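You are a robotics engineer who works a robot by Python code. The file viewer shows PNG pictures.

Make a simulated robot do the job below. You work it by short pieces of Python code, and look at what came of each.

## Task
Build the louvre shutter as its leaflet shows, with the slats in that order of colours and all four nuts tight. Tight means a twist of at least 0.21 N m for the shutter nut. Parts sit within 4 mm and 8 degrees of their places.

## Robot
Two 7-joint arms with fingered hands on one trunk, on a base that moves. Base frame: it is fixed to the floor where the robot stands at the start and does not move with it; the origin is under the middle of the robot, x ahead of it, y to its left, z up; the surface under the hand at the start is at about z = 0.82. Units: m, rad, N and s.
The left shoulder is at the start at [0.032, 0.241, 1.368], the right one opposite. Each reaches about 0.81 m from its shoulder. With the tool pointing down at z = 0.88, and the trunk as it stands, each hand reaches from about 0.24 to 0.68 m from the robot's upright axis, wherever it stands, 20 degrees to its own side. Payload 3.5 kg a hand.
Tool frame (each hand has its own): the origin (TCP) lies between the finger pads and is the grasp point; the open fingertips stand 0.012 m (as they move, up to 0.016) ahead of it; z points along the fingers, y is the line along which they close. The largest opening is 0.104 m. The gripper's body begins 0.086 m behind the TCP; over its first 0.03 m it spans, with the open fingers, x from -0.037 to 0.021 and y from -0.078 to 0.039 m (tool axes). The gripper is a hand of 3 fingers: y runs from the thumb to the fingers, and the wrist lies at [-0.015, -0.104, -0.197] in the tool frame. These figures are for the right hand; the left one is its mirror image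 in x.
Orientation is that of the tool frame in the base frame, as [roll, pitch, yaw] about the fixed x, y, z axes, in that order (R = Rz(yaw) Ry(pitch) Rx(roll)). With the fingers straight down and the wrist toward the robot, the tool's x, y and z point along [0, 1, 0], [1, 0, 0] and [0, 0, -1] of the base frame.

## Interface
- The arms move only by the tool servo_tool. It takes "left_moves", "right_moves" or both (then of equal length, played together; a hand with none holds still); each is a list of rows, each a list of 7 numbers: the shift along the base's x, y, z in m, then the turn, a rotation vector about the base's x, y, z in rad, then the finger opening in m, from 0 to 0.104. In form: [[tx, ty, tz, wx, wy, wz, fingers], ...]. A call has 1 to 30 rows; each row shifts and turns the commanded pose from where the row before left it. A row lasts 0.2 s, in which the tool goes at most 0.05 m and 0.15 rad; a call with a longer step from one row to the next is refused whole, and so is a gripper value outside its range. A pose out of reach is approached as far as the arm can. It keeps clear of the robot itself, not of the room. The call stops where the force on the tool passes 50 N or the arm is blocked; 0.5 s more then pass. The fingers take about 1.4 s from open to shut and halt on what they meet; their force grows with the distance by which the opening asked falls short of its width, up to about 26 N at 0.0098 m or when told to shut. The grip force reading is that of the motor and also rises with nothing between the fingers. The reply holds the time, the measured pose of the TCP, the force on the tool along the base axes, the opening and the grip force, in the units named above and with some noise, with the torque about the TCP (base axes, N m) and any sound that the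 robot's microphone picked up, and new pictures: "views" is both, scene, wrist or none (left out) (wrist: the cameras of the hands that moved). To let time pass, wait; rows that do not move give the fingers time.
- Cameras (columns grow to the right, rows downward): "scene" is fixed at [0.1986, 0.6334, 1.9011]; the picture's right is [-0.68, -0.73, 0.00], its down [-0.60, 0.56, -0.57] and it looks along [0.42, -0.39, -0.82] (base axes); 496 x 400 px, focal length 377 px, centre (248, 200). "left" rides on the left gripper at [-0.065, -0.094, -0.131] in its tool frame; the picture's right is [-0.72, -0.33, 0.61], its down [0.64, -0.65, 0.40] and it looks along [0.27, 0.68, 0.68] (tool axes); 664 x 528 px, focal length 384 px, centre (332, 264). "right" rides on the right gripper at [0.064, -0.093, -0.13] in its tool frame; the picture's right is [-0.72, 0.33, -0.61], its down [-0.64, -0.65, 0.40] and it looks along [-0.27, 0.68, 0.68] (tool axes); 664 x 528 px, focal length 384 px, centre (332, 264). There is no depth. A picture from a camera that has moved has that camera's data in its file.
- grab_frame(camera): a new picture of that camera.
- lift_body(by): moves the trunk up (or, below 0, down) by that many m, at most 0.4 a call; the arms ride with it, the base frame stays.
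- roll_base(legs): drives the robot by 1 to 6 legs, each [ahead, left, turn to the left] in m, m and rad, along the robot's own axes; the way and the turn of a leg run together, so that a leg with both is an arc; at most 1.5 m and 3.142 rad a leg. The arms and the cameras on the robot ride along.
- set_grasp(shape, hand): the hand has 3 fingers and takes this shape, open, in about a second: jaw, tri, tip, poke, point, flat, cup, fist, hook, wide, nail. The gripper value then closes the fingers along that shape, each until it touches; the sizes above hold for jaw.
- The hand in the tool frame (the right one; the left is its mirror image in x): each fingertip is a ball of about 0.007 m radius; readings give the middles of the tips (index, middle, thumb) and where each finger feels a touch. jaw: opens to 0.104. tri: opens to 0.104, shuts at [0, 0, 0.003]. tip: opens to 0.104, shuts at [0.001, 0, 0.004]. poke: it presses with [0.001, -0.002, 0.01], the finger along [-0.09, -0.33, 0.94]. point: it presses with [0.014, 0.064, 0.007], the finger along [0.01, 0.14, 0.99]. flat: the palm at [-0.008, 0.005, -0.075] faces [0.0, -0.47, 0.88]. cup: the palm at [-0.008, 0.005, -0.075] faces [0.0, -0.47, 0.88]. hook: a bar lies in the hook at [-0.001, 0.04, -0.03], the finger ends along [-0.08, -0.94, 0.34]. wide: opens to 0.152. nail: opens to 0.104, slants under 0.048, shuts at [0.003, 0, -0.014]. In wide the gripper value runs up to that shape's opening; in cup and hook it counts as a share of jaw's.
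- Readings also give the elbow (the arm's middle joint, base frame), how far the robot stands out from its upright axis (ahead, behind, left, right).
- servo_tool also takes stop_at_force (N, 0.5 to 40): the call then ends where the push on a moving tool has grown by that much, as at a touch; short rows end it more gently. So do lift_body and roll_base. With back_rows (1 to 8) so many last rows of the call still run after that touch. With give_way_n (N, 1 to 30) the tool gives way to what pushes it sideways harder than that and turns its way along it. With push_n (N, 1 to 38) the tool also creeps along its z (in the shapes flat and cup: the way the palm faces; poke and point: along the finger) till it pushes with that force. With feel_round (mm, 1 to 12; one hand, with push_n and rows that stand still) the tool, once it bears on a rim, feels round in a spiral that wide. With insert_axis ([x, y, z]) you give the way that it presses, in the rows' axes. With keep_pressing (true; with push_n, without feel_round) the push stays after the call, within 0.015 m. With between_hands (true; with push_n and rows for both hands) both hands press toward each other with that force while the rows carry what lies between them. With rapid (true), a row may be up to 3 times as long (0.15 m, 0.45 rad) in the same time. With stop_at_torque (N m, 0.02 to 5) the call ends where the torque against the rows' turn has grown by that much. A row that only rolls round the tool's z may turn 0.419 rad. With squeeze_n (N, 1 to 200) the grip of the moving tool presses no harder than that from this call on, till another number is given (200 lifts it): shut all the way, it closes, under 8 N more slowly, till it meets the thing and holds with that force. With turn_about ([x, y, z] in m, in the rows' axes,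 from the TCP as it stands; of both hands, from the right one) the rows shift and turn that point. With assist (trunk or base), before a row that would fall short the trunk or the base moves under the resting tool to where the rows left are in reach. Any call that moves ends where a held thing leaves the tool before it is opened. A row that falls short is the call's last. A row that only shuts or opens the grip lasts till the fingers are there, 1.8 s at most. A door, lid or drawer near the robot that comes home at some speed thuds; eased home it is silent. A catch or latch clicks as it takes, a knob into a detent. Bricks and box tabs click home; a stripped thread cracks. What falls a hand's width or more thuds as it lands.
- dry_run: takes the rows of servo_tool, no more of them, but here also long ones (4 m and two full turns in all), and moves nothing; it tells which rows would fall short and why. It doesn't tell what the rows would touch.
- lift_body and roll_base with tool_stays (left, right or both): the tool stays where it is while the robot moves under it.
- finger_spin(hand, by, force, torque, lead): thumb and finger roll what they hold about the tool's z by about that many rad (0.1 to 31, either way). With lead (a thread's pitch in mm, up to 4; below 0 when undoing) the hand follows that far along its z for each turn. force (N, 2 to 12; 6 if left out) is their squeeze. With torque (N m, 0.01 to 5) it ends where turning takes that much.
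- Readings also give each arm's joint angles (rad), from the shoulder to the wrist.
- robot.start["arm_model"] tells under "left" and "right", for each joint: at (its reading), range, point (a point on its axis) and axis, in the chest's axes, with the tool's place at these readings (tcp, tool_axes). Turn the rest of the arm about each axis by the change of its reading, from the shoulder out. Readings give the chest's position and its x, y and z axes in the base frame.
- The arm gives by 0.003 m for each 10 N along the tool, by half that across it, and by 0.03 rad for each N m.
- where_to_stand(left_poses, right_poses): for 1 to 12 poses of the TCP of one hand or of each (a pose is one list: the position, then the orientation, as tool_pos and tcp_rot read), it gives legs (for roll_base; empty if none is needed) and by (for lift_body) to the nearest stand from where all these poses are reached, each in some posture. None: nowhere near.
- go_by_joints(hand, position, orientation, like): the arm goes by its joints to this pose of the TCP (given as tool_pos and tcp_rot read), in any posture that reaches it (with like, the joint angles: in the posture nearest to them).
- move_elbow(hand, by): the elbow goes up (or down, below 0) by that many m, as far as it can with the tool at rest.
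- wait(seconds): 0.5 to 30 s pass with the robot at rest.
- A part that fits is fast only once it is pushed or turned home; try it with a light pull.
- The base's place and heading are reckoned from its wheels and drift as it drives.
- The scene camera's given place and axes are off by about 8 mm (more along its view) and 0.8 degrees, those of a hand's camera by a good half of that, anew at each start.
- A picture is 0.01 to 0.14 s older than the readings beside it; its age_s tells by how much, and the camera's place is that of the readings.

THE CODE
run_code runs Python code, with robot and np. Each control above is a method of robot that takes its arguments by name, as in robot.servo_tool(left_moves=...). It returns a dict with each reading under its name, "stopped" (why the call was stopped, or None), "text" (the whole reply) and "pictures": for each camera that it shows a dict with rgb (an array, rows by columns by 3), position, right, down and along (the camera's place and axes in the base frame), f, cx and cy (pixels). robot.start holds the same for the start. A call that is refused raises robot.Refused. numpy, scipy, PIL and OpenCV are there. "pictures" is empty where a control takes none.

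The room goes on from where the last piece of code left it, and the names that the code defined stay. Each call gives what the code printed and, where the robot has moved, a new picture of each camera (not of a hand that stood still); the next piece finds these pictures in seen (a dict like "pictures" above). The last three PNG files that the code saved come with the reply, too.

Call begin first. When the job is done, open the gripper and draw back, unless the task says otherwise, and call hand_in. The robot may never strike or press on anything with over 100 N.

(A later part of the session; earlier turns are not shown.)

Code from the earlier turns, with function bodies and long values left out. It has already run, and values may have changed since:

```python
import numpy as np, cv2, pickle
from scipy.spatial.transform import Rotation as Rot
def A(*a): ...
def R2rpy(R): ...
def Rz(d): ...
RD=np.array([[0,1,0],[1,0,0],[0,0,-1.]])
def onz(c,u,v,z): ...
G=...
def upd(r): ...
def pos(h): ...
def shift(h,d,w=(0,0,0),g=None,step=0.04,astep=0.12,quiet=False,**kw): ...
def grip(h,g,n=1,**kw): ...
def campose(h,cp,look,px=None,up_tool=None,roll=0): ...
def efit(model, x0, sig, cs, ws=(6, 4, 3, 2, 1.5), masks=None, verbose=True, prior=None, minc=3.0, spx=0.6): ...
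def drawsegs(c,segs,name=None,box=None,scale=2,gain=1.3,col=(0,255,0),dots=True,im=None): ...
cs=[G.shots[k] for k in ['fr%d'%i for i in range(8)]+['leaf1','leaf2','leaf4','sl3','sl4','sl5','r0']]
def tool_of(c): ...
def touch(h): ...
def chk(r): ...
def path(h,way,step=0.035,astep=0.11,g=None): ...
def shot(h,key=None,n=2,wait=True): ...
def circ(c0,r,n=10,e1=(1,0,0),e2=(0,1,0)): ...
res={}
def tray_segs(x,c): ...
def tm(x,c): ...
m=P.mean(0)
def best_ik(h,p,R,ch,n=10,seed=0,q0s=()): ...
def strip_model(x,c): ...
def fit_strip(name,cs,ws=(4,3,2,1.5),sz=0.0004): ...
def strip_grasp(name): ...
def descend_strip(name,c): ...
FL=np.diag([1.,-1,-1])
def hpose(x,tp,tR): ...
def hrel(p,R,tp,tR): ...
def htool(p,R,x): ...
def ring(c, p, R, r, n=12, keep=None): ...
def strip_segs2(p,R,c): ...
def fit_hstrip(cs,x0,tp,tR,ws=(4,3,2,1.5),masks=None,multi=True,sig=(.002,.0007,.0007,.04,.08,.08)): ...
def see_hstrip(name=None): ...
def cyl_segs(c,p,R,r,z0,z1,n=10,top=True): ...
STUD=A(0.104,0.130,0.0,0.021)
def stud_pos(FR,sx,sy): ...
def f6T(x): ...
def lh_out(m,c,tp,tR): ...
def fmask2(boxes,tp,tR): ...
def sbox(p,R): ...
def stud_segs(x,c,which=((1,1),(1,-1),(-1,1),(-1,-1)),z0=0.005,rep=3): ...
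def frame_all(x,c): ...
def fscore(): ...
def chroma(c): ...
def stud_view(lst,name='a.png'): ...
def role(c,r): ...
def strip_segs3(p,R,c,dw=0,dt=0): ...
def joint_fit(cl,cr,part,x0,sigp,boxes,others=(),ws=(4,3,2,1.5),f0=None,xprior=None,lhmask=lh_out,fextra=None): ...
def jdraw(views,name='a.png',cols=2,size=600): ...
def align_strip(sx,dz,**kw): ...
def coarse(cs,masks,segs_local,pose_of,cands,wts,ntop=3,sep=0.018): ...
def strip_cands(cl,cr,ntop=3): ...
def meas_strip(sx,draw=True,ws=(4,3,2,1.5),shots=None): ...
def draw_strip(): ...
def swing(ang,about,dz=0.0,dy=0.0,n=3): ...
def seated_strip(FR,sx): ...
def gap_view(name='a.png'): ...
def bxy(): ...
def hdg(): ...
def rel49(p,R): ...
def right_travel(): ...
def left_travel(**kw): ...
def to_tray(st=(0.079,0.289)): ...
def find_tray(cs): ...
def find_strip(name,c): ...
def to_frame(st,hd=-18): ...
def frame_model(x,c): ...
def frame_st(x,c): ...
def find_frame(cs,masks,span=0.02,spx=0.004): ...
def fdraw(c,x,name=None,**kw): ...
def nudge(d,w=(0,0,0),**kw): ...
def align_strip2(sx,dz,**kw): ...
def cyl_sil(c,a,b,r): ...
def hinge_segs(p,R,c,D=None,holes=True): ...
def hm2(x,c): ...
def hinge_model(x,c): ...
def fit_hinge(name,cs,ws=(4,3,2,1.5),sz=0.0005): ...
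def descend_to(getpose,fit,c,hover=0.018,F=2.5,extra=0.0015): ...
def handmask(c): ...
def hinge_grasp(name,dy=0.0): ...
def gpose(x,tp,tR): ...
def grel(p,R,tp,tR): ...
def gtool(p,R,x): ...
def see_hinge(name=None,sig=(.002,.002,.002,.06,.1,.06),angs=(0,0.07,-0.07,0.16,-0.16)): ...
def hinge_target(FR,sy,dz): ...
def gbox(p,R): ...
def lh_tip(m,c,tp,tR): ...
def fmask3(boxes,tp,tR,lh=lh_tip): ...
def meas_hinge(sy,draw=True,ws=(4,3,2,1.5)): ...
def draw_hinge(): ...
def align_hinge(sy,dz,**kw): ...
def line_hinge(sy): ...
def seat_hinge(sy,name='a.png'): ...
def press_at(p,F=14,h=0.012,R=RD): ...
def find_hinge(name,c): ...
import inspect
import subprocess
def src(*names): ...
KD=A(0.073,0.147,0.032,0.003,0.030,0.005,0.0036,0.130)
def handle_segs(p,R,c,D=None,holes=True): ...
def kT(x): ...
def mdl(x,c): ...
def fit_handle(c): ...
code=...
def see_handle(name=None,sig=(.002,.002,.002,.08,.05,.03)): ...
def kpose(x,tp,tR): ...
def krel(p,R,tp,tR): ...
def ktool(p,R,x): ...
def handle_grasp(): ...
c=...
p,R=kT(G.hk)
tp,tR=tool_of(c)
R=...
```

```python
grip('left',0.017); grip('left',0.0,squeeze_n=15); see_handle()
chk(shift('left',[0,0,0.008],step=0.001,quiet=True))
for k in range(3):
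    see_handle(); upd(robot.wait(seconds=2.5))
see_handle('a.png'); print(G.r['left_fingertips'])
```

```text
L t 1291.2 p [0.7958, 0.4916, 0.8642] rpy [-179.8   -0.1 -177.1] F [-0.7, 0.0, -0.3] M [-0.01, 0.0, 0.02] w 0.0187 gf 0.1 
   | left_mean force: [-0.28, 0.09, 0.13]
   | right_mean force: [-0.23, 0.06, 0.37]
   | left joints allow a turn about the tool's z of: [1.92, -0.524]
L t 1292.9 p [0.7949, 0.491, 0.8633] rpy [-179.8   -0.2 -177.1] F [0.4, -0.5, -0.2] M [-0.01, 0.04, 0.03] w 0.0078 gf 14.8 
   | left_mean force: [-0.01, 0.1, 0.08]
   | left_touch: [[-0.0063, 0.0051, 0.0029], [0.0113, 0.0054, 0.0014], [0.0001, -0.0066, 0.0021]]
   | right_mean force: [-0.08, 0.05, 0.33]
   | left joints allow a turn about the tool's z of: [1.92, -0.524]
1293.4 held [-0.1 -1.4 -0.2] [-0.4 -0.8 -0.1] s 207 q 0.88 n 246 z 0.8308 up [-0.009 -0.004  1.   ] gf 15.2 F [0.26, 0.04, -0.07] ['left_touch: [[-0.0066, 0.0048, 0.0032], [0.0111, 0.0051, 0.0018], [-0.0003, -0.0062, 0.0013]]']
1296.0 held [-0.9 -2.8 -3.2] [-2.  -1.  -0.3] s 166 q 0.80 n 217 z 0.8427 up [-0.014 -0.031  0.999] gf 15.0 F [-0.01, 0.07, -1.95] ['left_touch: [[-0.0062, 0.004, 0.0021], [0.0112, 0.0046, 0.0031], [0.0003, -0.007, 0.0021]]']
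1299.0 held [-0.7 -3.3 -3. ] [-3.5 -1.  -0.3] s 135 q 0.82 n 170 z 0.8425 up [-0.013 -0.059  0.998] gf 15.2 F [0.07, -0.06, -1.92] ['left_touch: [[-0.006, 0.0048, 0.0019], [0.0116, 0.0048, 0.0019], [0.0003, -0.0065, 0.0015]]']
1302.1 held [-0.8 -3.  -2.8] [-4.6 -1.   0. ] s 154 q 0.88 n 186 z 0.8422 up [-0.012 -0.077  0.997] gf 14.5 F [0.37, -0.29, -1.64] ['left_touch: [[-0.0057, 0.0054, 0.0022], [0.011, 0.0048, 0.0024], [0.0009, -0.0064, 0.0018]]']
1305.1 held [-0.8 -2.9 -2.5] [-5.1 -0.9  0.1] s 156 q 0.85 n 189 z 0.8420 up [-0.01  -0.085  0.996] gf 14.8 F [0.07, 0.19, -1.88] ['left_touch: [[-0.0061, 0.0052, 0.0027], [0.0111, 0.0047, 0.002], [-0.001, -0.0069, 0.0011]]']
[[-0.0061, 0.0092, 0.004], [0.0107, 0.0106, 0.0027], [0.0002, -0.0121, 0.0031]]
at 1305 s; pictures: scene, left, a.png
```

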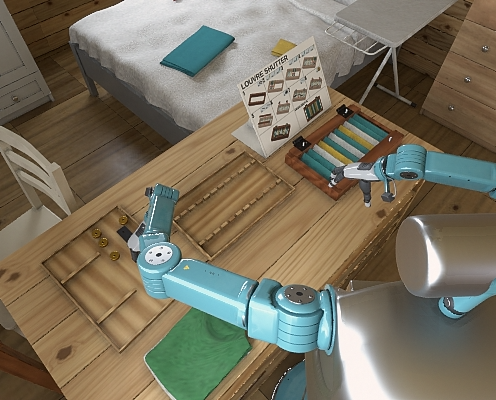

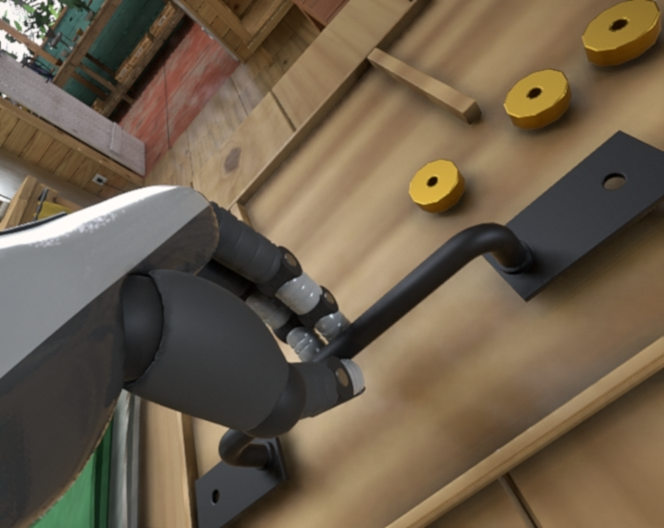

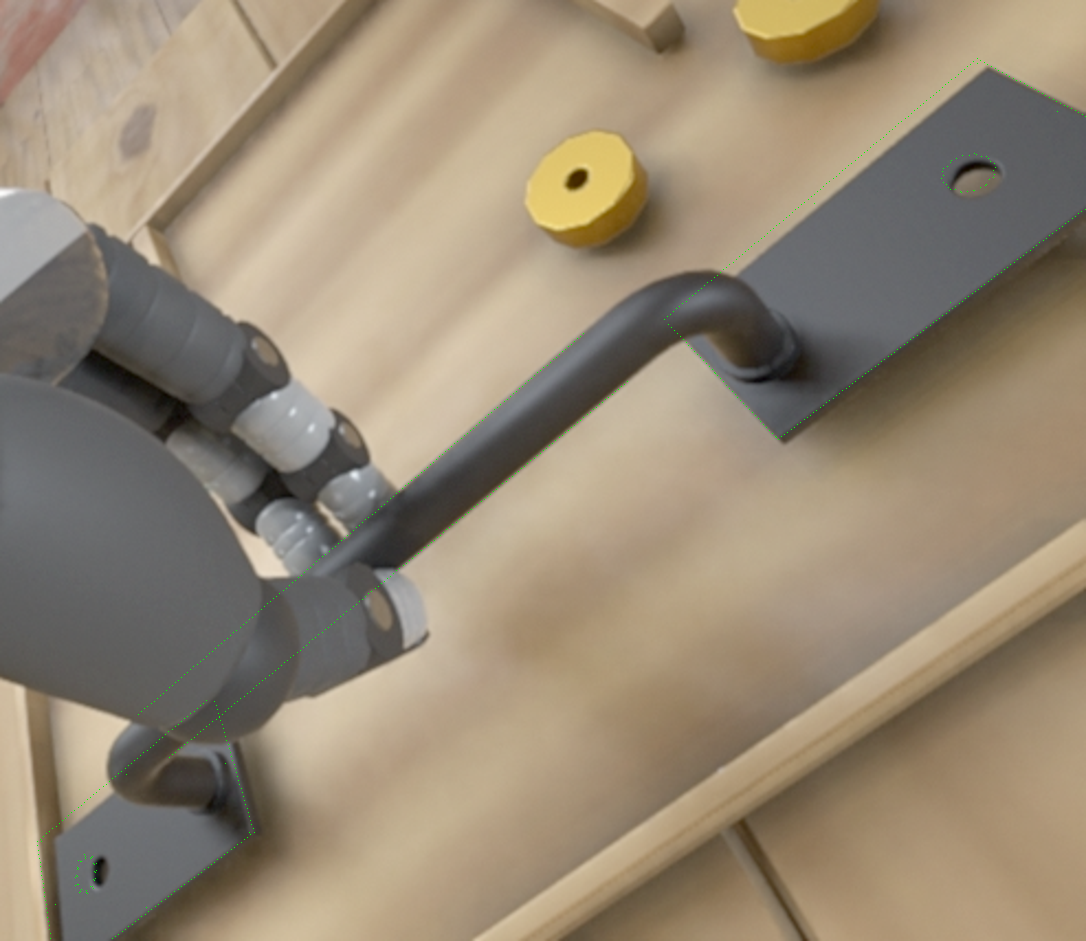

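```python
code='''
def handle_cands(cs,masks,tp,tR,ntop=3):
    a,b,W,T,hb,r,hr,hs=KD; S=[]
    for s in (1,-1):
        S+=[(A(s*a,W/2,0),A(s*b,W/2,0)),(A(s*a,-W/2,0),A(s*b,-W/2,0)),(A(s*a,W/2,0),A(s*a,-W/2,0)),(A(s*b,W/2,0),A(s*b,-W/2,0))]
    n1=len(S); S+=circ((hs,0,0),hr,6)+circ((-hs,0,0),hr,6); w=np.r_[np.ones(n1),0.5*np.ones(12)]
    cands=np.array([np.r_[G.xk0[:3],ro,p,y] for ro in np.arange(-0.12,0.121,0.02) for p in np.arange(-0.08,0.081,0.008) for y in np.arange(-0.06,0.061,0.008)])
    return coarse(cs,masks,S,lambda x:kpose(x,tp,tR),cands,[w]*len(cs),ntop)
def see_handle(name=None,sig=(.001,.001,.001,.08,.05,.03)):
    c=shot('left'); tp,tR=tool_of(c); best=None
    for x0 in list(handle_cands([c],[handmask(c)],tp,tR))+[G.xk]:
        x=efit(lambda x,cc:handle_segs(*kpose(x,tp,tR),cc),x0,sig,[c],ws=(4,3,2,1.5),verbose=False,prior=np.r_[G.xk0[:3],x0[3:]]); s=fscore()
        if best is None or s[0]>best[0][0]: best=(s,x)
    s,x=best; G.xk=x; p,R=kpose(x,tp,tR); G.cl=c
    print(G.r['t'],'held',np.round(x[:3]*1000,1),np.round(np.degrees(x[3:]),1),'s %d q %.2f n %d'%s,'z %.4f'%p[2],'up',R[:,2].round(3),'gf',G.r['left_finger_force'],'F',G.r['left_mean force'],touch('left'))
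    if name: drawsegs(c,handle_segs(p,R,c),name,box=(170,100,664,528),scale=2.2,gain=1.6)
'''
open('/workdir/runs/start0/lib46.py','a').write(code); exec(code)
G.xk0=A(-0.0003,-0.001,0.0008,0,0,0)
import time; t0=time.time(); see_handle(); print(time.time()-t0); upd(robot.wait(seconds=3)); see_handle('a.png')
```

```text
1305.6 held [-0.3 -1.7 -0.5] [-0.8 -1.9  0.5] s 188 q 0.82 n 230 z 0.8400 up [-0.03  -0.012  0.999] gf 15.2 F [-0.14, -0.28, -1.96] ['left_touch: [[-0.0057, 0.0056, 0.003], [0.0114, 0.0044, 0.0017], [0.0007, -0.0071, 0.0012]]']
3.100203037261963
1309.1 held [-0.6 -1.7 -0.7] [-0.6 -1.8 -0.7] s 199 q 0.84 n 242 z 0.8401 up [-0.029 -0.008  1.   ] gf 14.7 F [0.41, 0.09, -1.7] ['left_touch: [[-0.0058, 0.0046, 0.0017], [0.0112, 0.0047, 0.0017], [-0.0011, -0.0067, 0.0015]]']
at 1309 s; pictures: scene, a.png
```

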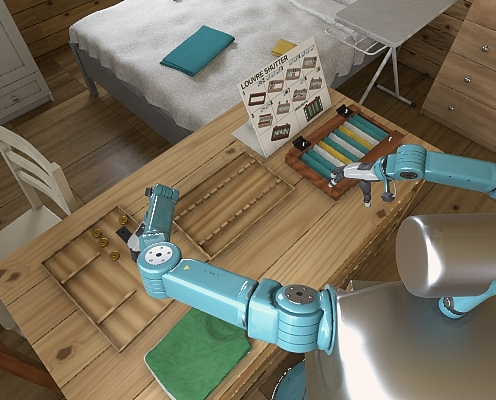

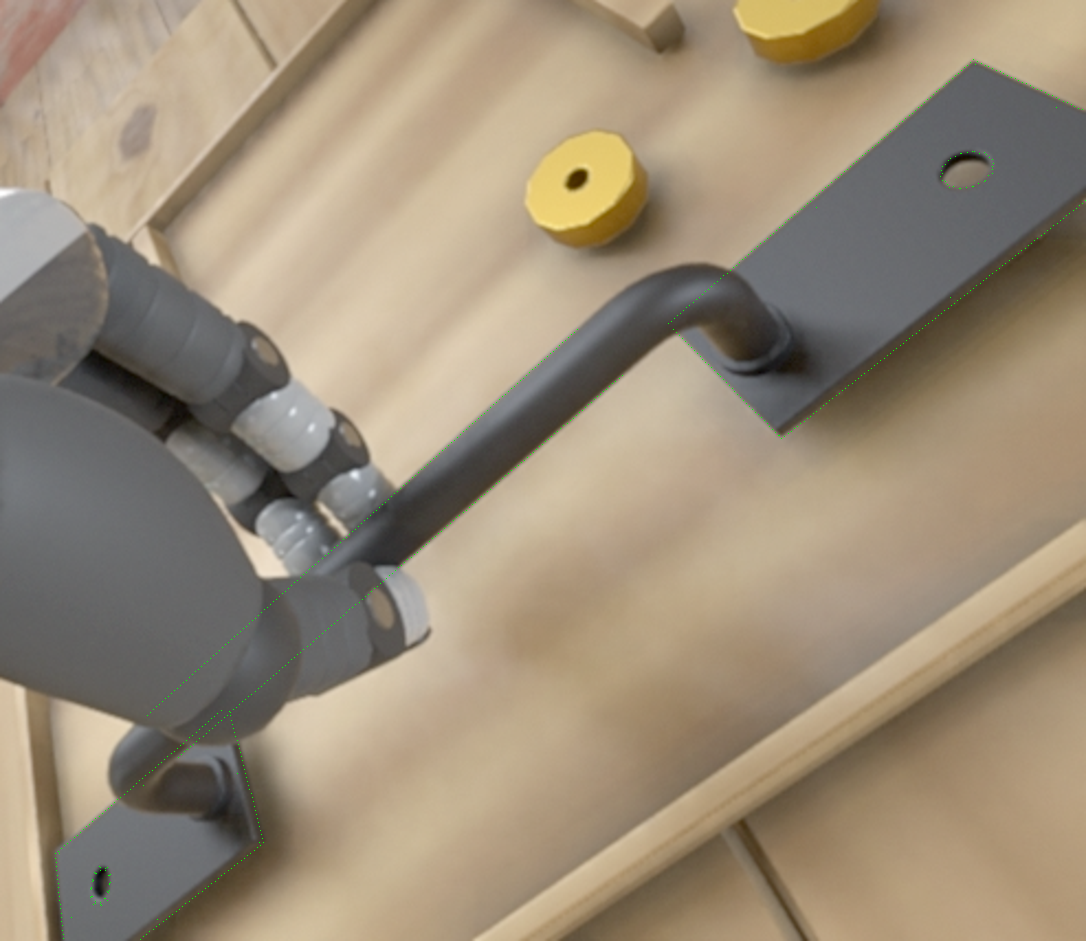

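```python
G.xk0=A(-0.0005,-0.0016,-0.0005,0,0,0)
chk(shift('left',[0,0,0.11],step=0.012,quiet=True)); see_handle()
left_travel(step=0.02,astep=0.07); see_handle()
```

```text
1312.7 held [-0.4 -1.5 -0.3] [-1.7 -1.8  0.2] s 221 q 0.91 n 254 z 0.9483 up [-0.026 -0.027  0.999] gf 15.4 F [0.24, -0.07, -2.41] ['left_touch: [[-0.0056, 0.0048, 0.0028], [0.011, 0.0046, 0.0018], [0.0002, -0.0063, 0.0022]]']
1318.4 held [-0.7 -1.3 -0.1] [-0.8 -0.5 -0.1] s 221 q 0.92 n 250 z 0.9485 up [-0.013  0.014  1.   ] gf 15.3 F [0.21, -0.07, -1.81] ['left_touch: [[-0.0071, 0.0049, 0.0033], [0.0106, 0.0048, 0.0017], [-0.0003, -0.0067, 0.0028]]']
at 1318 s; pictures: scene, left
```

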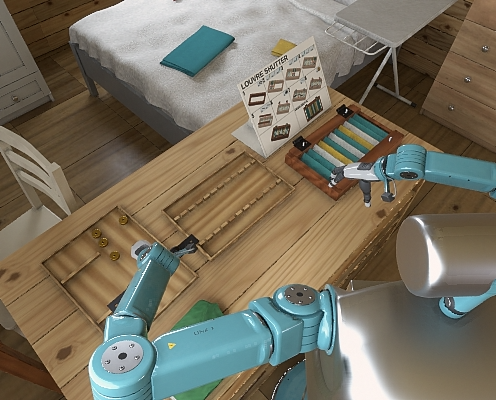

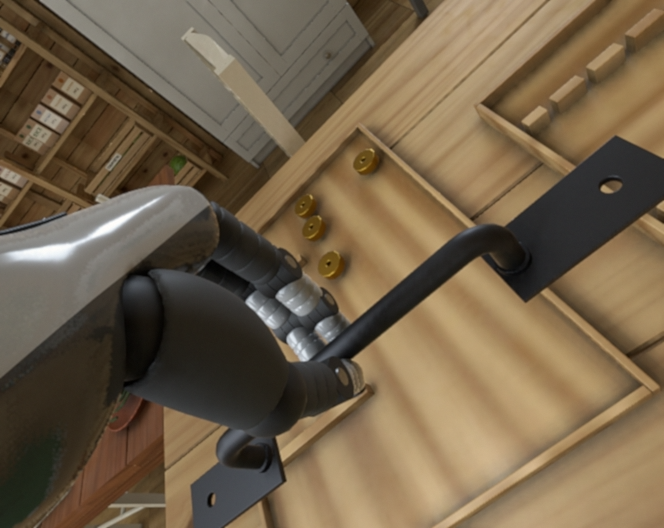

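```python
to_frame((-0.05,-0.45)); see_handle(); src('find_frame','campose','path'); print(pos('left'),pos('right'))
```

```text
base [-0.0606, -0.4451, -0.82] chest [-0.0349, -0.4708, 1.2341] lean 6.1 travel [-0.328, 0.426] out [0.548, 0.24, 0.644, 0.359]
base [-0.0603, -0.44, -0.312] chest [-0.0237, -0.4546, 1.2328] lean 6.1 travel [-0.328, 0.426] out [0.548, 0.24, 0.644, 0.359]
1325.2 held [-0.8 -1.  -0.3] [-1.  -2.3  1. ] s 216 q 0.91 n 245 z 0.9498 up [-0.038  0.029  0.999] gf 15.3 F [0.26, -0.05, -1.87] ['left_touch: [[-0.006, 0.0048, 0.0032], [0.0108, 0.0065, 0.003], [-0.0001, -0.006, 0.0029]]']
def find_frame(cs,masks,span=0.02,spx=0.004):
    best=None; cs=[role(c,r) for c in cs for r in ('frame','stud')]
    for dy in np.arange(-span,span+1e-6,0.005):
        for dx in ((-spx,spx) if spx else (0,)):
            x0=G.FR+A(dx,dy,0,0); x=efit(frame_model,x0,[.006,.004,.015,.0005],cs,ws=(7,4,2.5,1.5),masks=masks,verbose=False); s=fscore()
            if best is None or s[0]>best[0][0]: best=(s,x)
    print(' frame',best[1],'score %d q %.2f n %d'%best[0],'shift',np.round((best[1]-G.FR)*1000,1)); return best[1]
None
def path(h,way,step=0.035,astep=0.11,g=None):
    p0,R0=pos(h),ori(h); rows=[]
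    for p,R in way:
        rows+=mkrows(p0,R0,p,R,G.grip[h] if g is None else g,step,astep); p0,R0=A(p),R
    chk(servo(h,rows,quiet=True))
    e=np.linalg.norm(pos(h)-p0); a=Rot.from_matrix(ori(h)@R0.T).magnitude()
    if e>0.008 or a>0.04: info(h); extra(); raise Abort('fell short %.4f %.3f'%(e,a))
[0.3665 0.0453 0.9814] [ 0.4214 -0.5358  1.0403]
at 1325 s; pictures: scene, right, left
```

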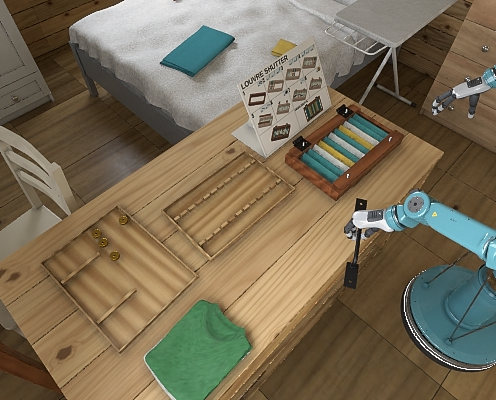

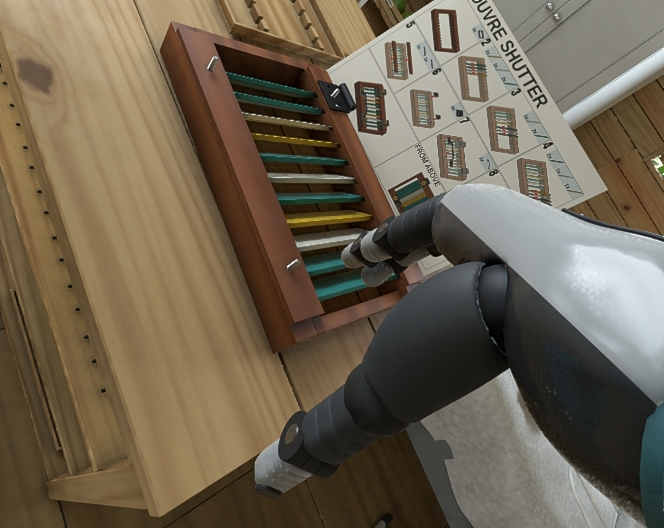

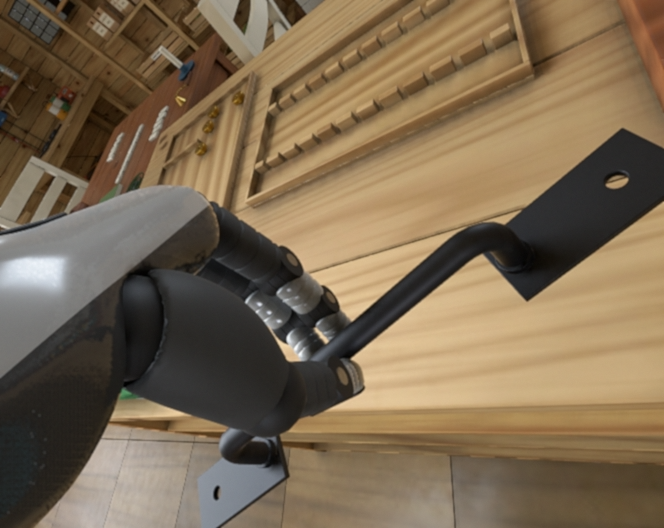

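```python
sp=stud_pos(G.FR,-1,-1)[0]
p,R=campose('right',[0.27,-0.58,1.03],sp,px=(300,240)); print(p,R2rpy(R))
path('right',[(p,R)],step=0.03)
path('left',[(A(0.47,-0.12,0.98),Rz(15)@RD),(A(0.544,-0.322,0.975),RD)],step=0.02,astep=0.06)
see_handle()
code='''
def kbox(p,R):
    a,b,W,T,hb,r,hr,hs=KD
    return [[p+R@A(s*u,v*W/2,z) for u in (a,b) for v in (1,-1) for z in (0,-T)] for s in (1,-1)]+[[p+R@A(u*0.08,v*r,hb+z*r) for u in (1,-1) for v in (1,-1) for z in (1,-1)]]+[[p+R@A(s*u,v*r,z) for u in (0.072,0.09) for v in (1,-1) for z in (0,hb)] for s in (1,-1)]
'''
open('/workdir/runs/start0/lib46.py','a').write(code); exec(code)
cl,cr=shot('left'),shot('right'); tp,tR=tool_of(cl)
G.FR=find_frame([cl,cr],fmask2(kbox(*kpose(G.xk,tp,tR))+G.covers(),tp,tR))
src('fdraw'); fdraw([cl,cr],G.FR)
```

```text
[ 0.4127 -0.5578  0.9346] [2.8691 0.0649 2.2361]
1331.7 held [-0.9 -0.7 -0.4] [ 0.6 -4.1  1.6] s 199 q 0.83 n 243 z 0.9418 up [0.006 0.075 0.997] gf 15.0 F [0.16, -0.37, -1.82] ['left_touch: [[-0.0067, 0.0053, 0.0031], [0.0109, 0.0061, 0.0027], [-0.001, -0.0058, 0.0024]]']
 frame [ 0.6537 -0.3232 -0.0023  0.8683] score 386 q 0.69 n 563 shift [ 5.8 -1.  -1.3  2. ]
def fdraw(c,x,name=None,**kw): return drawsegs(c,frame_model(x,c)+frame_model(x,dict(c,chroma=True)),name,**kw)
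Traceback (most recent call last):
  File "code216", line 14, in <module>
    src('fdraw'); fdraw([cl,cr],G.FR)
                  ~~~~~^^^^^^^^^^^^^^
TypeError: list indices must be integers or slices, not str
at 1332 s; pictures: scene, right, left
```

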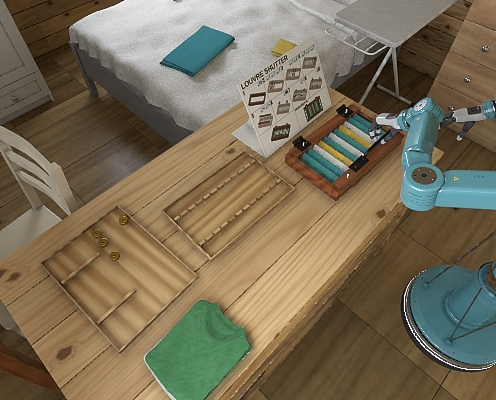

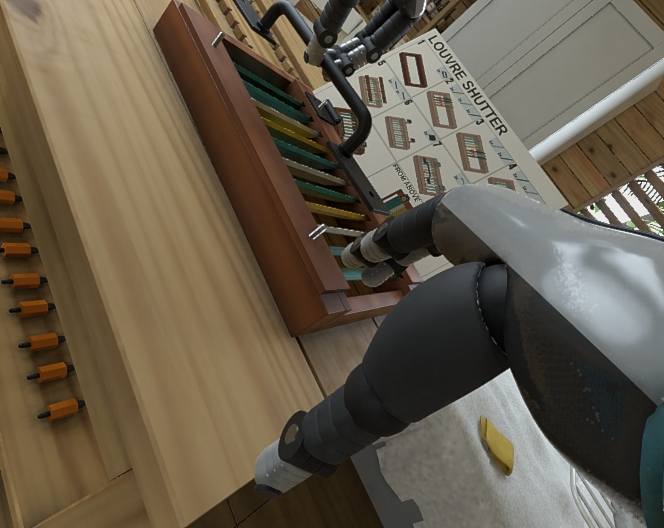

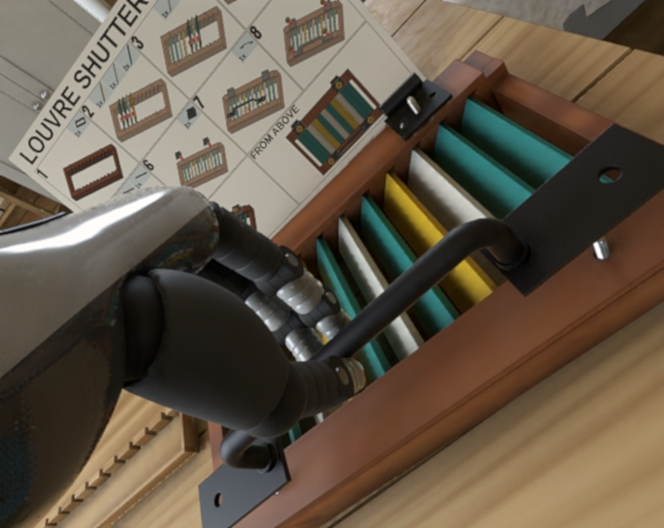

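```python
code='''
def meas_handle(draw=True,ws=(4,3,2,1.5),wide=True):
    cl,cr=shot('left'),shot('right'); best=None; G.cl,G.cr=cl,cr; tp,tR=tool_of(cl)
    part=lambda xp,tp,tR,c: handle_segs(*kpose(xp,tp,tR),c,holes=c['hand']=='left'); boxes=lambda xp,tp,tR:kbox(*kpose(xp,tp,tR))+G.covers()
    a,b,W,T,hb,r,hr,hs=KD; S=[]
    for s in (1,-1): S+=[(A(s*a,W/2,0),A(s*b,W/2,0)),(A(s*a,-W/2,0),A(s*b,-W/2,0)),(A(s*a,W/2,0),A(s*a,-W/2,0)),(A(s*b,W/2,0),A(s*b,-W/2,0))]
    n1=len(S); S+=circ((hs,0,0),hr,6)+circ((-hs,0,0),hr,6); w=np.r_[np.ones(n1),0.5*np.ones(12)]
    cands=np.array([G.xk+A(0,0,0,ro,p,y) for ro in (-0.04,-0.02,0,0.02,0.04) for p in np.arange(-0.048,0.049,0.008) for y in np.arange(-0.04,0.041,0.008)])
    top2=coarse([cl],[handmask(cl)],S,lambda x:kpose(x,tp,tR),cands,[w],2); sol=[]
    for x0 in list(top2)+[G.xk]:
        x=efit(lambda x,cc:handle_segs(*kpose(x,tp,tR),cc),x0,[.001,.001,.001,.05,.05,.03],[cl],ws=(4,3,2,1.5),verbose=False,prior=np.r_[G.xk0[:3],x0[3:]]); sol.append((fscore()[0],x))
    x0=max(sol,key=lambda s:s[0])[1]
    joint_fit(cl,cr,part,x0,[.0015,.001,.001,.04,.05,.05],boxes,ws=ws,xprior=np.r_[G.xk0[:3],x0[3:]])
    J=G.J; X=J['X']; G.xk=X[12:18]; p,R=kpose(G.xk,tp,tR); pf,Rf=f6T(X[:6]); out=[]
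    for sy in (1,-1):
        hb=p+R@A(0.13*np.sign(R[1,0])*sy,0,-T); out.append(Rf.T@(hb-stud_pos(X[:6],-1,sy)[0])-[0,0,STUD[3]])
    J['L'],J['R']=out; J['roll']=np.degrees(np.arcsin((Rf.T@R[:,2])[0])); J['p'],J['Rp']=p,R
    print(' hole-stud L',np.round(out[0]*1000,1),'R',np.round(out[1]*1000,1),'roll %.1f'%J['roll'],'| held',np.round(G.xk[:3]*1000,1),np.round(np.degrees(G.xk[3:]),1),' '.join(J['qs']),'fr',X[:4],'cam',np.round(X[6:9]*1000,1),'F',G.r['left_mean force'])
    if draw: draw_handle()
    return J
def draw_handle(hw=1):
    X=G.J['X']; l,r=[stud_pos(X[:6],-1,s)[0]+[0,0,0.022] for s in (1,-1)]
    jdraw([('left',l,45*hw),('left',r,55*hw),('right',l,35*hw),('right',r,45*hw)],size=520)
def align_handle(dz,**kw):
    J=G.J; pf,Rf=f6T(J['X'][:6]); Rt=Rf@Rz(90*np.sign(J['Rp'][1,0])); pt=pf+Rf@A(-STUD[0],0,STUD[3]+KD[3]+dz)
    tp,tR=ktool(pt,Rt,G.xk); return nudge(tp-J['tp'],Rot.from_matrix(tR@J['tR'].T).as_rotvec(),**kw)
'''
open('/workdir/runs/start0/lib47.py','w').write(code); exec(code)
G.FR[3]=0.8663; G.xk0=A(-0.0008,-0.001,-0.0003,0,0,0)
J=meas_handle(draw=False); draw_handle(2)
print(subprocess.run("grep -h -A6 'def nudge' /workdir/runs/start0/lib*.py; grep -rn 'nudge' /workdir/runs/start0/*.py | head -3",shell=True,capture_output=True,text=True).stdout); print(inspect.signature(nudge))
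```

```text
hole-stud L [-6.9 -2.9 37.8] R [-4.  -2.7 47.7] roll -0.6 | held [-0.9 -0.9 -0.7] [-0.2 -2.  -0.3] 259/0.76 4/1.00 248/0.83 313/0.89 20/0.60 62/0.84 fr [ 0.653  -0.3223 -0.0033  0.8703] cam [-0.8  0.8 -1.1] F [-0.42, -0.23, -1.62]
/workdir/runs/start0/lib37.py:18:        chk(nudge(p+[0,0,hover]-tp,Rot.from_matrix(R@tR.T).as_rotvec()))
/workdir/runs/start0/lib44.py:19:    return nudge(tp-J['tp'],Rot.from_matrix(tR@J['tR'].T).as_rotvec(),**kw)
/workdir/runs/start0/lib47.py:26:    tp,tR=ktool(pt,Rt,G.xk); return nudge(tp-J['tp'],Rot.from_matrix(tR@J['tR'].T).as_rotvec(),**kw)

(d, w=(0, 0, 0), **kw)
at 1333 s; pictures: scene, a.png
```

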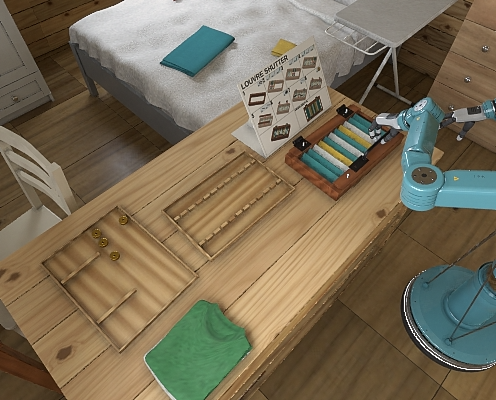

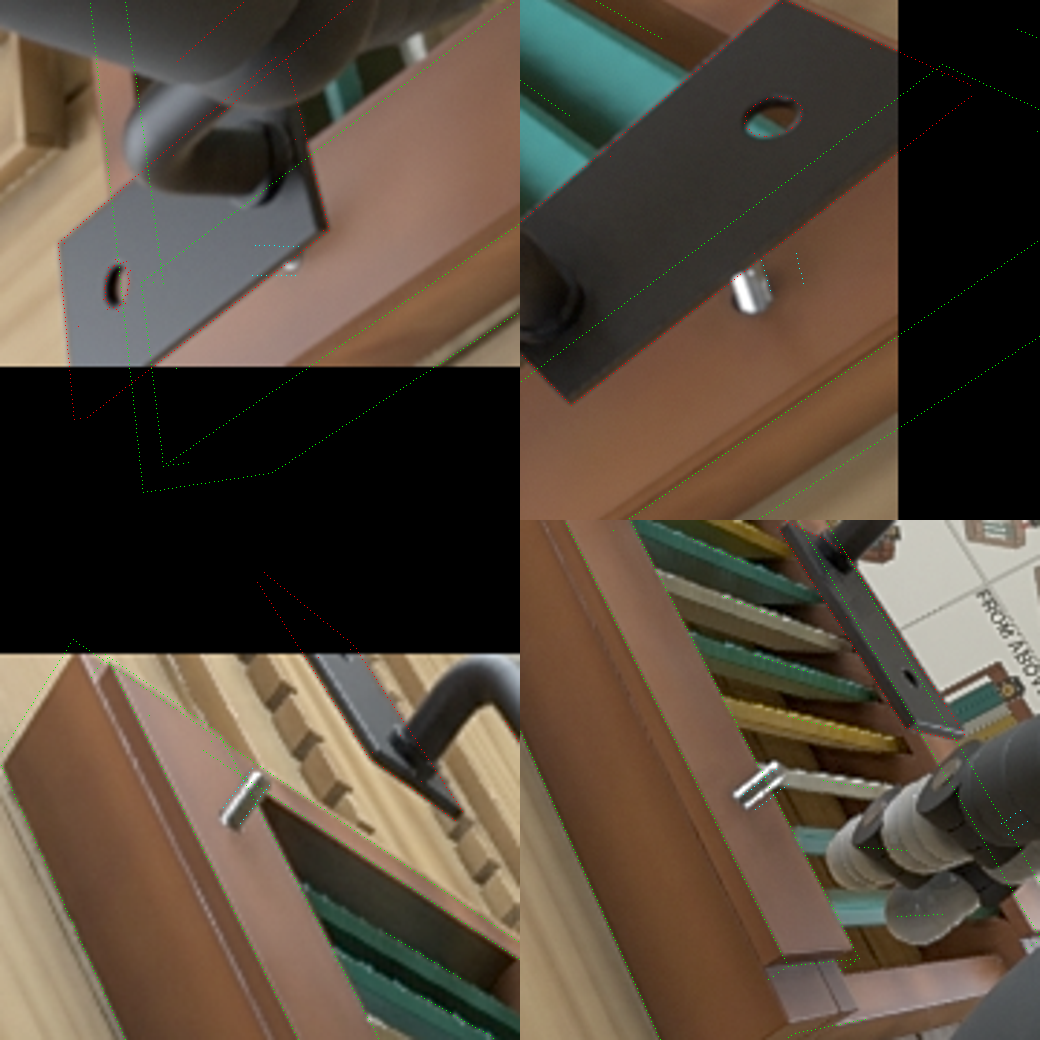

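```python
cl,cr=G.cl,G.cr; src('onz','tri')
print(onz(cl,(601.5,253),0.8745),onz(cr,(313,236),0.8745),onz(cr,(215,43),0.8745))
tp,tR=tool_of(cl); m=fmask2(kbox(*kpose(G.xk,tp,tR))+G.covers(),tp,tR)
cs=[role(c,r) for c in (cl,cr) for r in ('frame','stud')]; res=[]
for dx in (-0.002,0.002,0.006,0.01):
    for dy in (-0.003,0.002,0.007,0.012):
        x=efit(frame_model,G.FR+A(dx,dy,0,0),[.004,.004,.01,.0003],cs,ws=(5,3,2,1.5),masks=m,verbose=False); res.append((fscore(),x))
res.sort(key=lambda r:-r[0][0])
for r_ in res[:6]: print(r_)
```

```text
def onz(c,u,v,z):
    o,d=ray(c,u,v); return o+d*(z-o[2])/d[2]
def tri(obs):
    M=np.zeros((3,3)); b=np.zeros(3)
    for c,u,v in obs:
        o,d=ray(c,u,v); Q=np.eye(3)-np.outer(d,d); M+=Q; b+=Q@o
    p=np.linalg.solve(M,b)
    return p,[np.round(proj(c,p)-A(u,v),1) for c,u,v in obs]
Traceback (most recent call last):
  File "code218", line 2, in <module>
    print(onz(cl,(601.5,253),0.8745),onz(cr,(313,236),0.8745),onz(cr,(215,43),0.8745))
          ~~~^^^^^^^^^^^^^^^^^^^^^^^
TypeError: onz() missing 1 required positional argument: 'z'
at 1333 s; pictures: none, as the robot has not moved
```

```python
print(onz(cl,601.5,253,0.8745),onz(cr,313,236,0.8745),onz(cr,215,43,0.8745))
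tp,tR=tool_of(cl); m=fmask2(kbox(*kpose(G.xk,tp,tR))+G.covers(),tp,tR)
cs=[role(c,r) for c in (cl,cr) for r in ('frame','stud')]; res=[]
for dx in (-0.002,0.002,0.006,0.01):
    for dy in (-0.003,0.002,0.007,0.012):
        x=efit(frame_model,G.FR+A(dx,dy,0,0),[.004,.004,.01,.0003],cs,ws=(5,3,2,1.5),masks=m,verbose=False); res.append((fscore(),x))
res.sort(key=lambda r:-r[0][0])
for r_ in res[:6]: print(r_)
G.FR=res[0][1].copy(); G.FR[3]=0.8663
J=meas_handle(draw=False); draw_handle(2)
```

```text
[ 0.554  -0.4469  0.8745] [ 0.5556 -0.4454  0.8745] [ 0.5579 -0.1789  0.8745]
((np.float64(510.9269478685836), np.float64(0.8049132947976878), 692), array([ 0.6581, -0.3168, -0.0013,  0.8662]))
((np.float64(510.3577145999899), np.float64(0.8023088023088023), 693), array([ 0.6581, -0.3168, -0.0013,  0.8662]))
((np.float64(507.93143811422), np.float64(0.796242774566474), 692), array([ 0.6581, -0.3168, -0.0014,  0.8662]))
((np.float64(444.03593876771214), np.float64(0.7539432176656151), 634), array([ 0.658 , -0.3186, -0.0018,  0.8663]))
((np.float64(428.9516121548023), np.float64(0.7566225165562914), 604), array([ 0.6585, -0.3152,  0.0011,  0.8657]))
((np.float64(415.1121607208133), np.float64(0.7084690553745928), 614), array([ 0.6581, -0.3236, -0.0018,  0.8662]))
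 hole-stud L [-11.3  -8.2  39.9] R [-8.8 -8.  50.4] roll -0.8 | held [-0.9 -0.9 -0.7] [-0.2 -2.  -0.3] 358/0.82 0/0.00 246/0.82 320/0.80 20/0.20 66/0.89 fr [ 0.6573 -0.3168 -0.0013  0.8675] cam [-2.4 -0.3 -0.6] F [-0.09, 0.01, -2.12]
at 1333 s; pictures: scene, a.png
```

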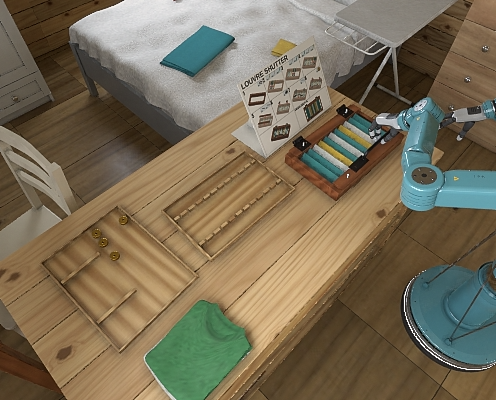

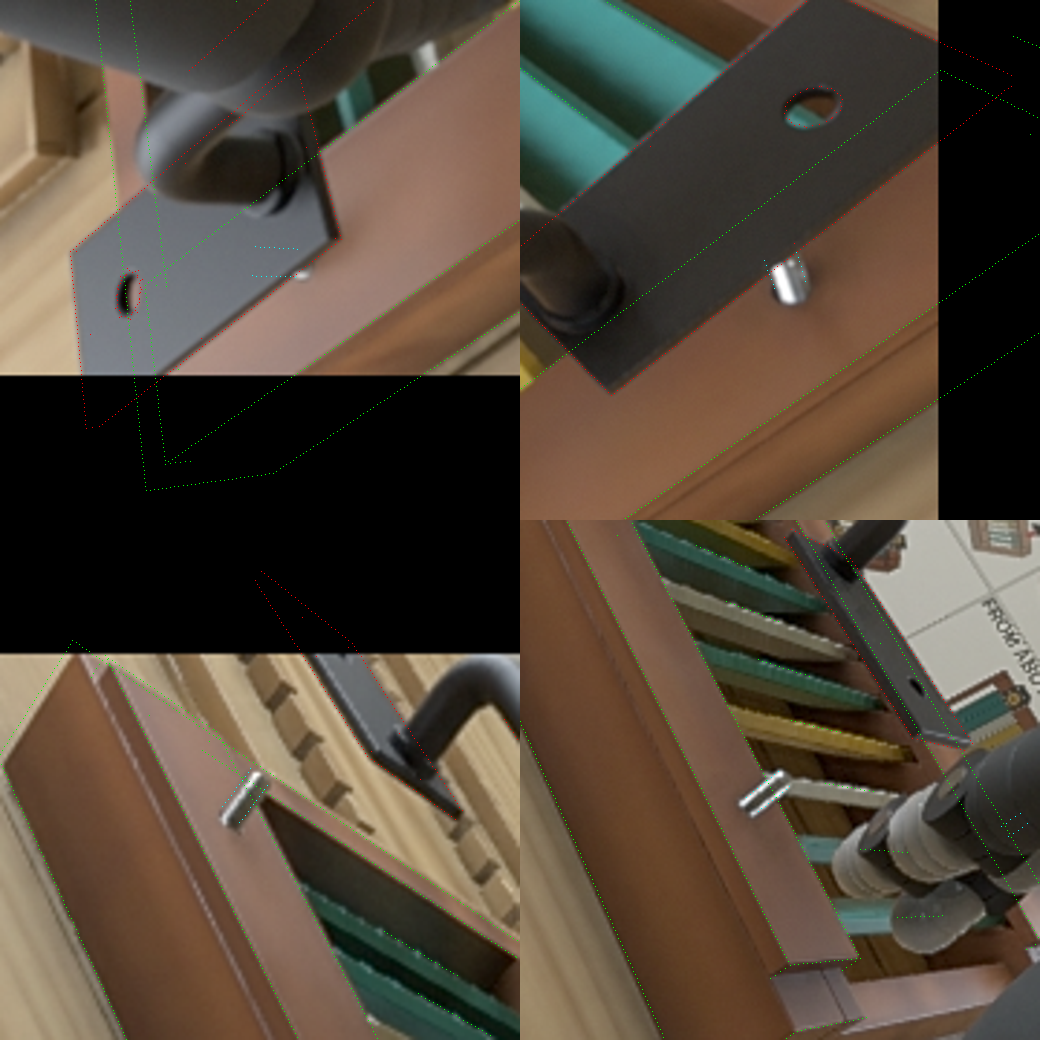

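```python
G.FR=J['X'][:4].copy(); G.FR[3]=0.8665
chk(align_handle(0.020,step=0.008)) if False else chk(align_handle(0.020))
J=meas_handle(draw=False); chk(align_handle(0.009))
for k in range(4): J=meas_handle(draw=False)
draw_handle()
```

```text
hole-stud L [-2.  -0.  19.2] R [-0.9 -0.  18.9] roll 0.4 | held [-0.8 -0.9 -0.8] [-0.3 -2.3 -0.4] 378/0.84 0/0.00 241/0.84 290/0.88 20/0.40 69/0.80 fr [ 0.6568 -0.3174 -0.0044  0.8673] cam [-2.9 -0.6  0.3] F [0.15, 0.12, -2.09]
 hole-stud L [-0.1  1.1  9.8] R [ 0.2  1.1 10. ] roll 0.4 | held [-0.7 -0.6 -0.6] [ 0.4 -2.4 -0.7] 374/0.83 0/0.00 245/0.75 284/0.90 24/0.33 73/0.84 fr [ 0.6571 -0.317  -0.0041  0.8674] cam [-3.4 -0.9  0.2] F [-0.13, 0.51, -1.91]
 hole-stud L [-0.2  0.9  9.8] R [0.6 0.9 9.8] roll 0.4 | held [-0.7 -0.6 -0.6] [ 0.5 -2.3 -0.8] 375/0.83 0/0.00 244/0.75 282/0.89 20/0.40 72/0.82 fr [ 0.657  -0.3171 -0.006   0.8676] cam [-3.5 -1.1  0.3] F [-0.09, -0.3, -2.1]
 hole-stud L [ 2.1  1.3 10.1] R [-1.4  1.3 10.2] roll -0.6 | held [-0.4 -1.1 -0.9] [-0.6 -2.3  0.2] 373/0.82 0/0.00 248/0.85 286/0.90 20/0.40 71/0.85 fr [ 0.657  -0.3171 -0.0059  0.8676] cam [-3.4 -1.1  0.3] F [0.3, 0.08, -1.68]
 hole-stud L [ 2.1  1.4 10. ] R [-1.6  1.4 10.5] roll -0.7 | held [-0.4 -1.2 -0.9] [-0.8 -2.4  0.1] 377/0.83 0/0.00 249/0.83 283/0.90 24/0.50 71/0.89 fr [ 0.6571 -0.317  -0.0047  0.8675] cam [-3.2 -0.9  0.2] F [0.06, 0.17, -1.83]
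at 1338 s; pictures: scene, left, a.png
```

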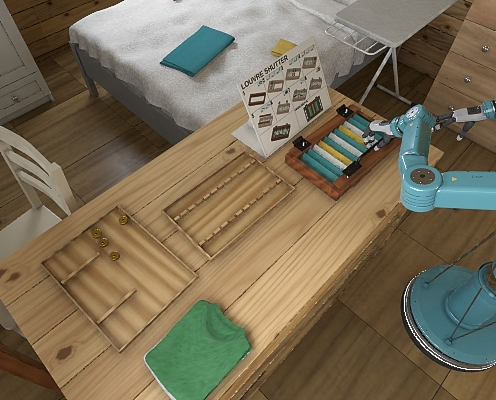

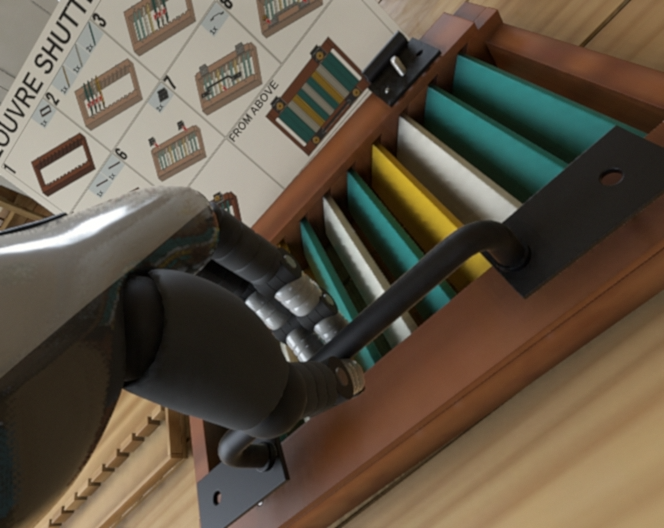

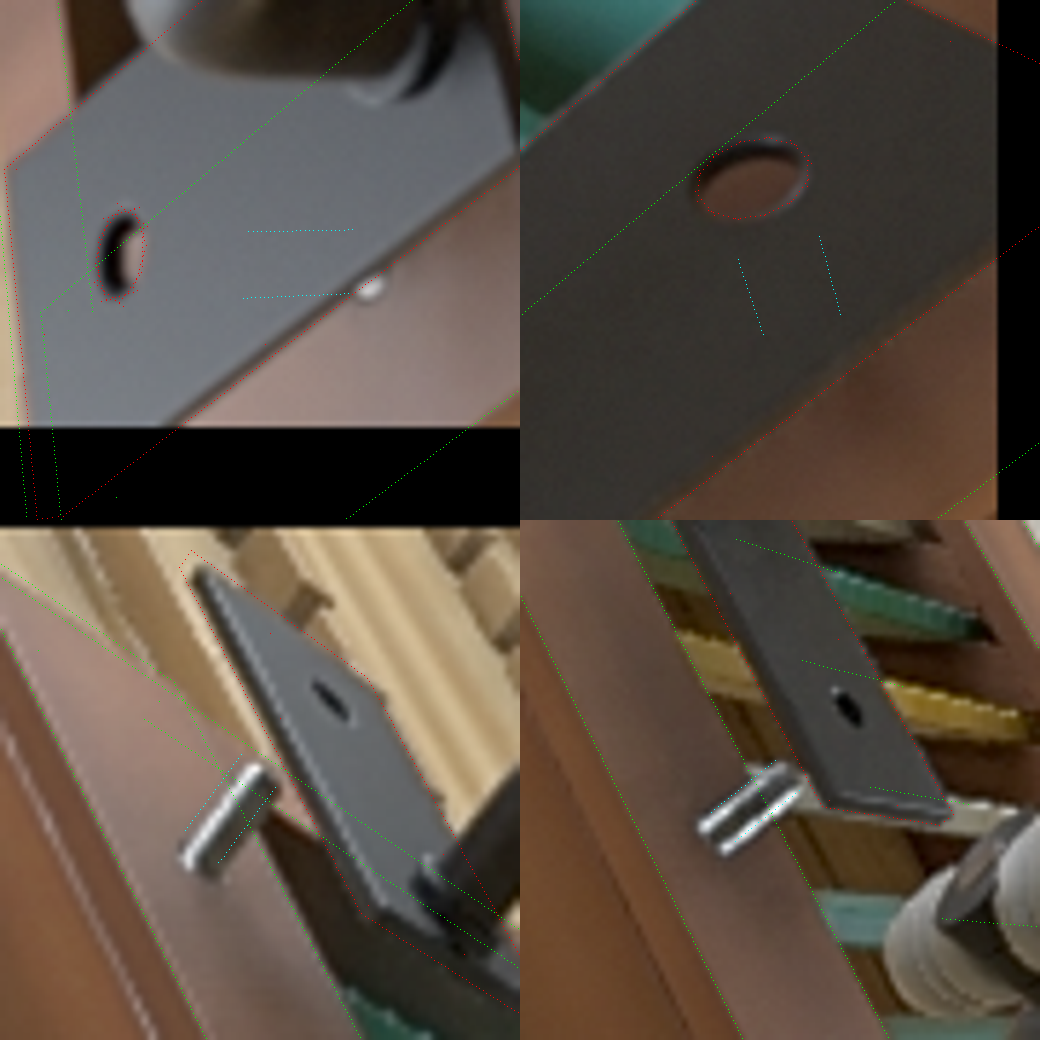

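```python
def mean_align(dz,n=2):
    xs=[G.xk.copy()]
    G.xk[5]=0.5*G.xk[5]+0.5*np.radians(-0.3); G.xk[3]=0.5*G.xk[3]
    chk(align_handle(dz))
    for k in range(n): J=meas_handle(draw=False)
mean_align(0.003); draw_handle()
```

```text
hole-stud L [-0.1  1.2  2.9] R [-0.2  1.2  2.2] roll -0.3 | held [-0.3 -1.1 -0.8] [-0.8 -2.5  0.2] 376/0.79 0/0.00 248/0.83 262/0.90 12/0.33 72/0.94 fr [ 0.6573 -0.3178 -0.0056  0.8678] cam [-3.5 -0.3 -0.3] F [0.22, -0.1, -2.21]
 hole-stud L [-0.1  1.2  2.8] R [-0.2  1.2  2.4] roll -0.3 | held [-0.3 -1.2 -0.8] [-0.7 -2.5  0.2] 379/0.81 0/0.00 245/0.80 261/0.90 12/0.33 72/0.90 fr [ 0.6573 -0.3177 -0.0047  0.8677] cam [-3.4 -0.3 -0.2] F [0.2, -0.55, -1.82]
at 1340 s; pictures: scene, left, a.png
```

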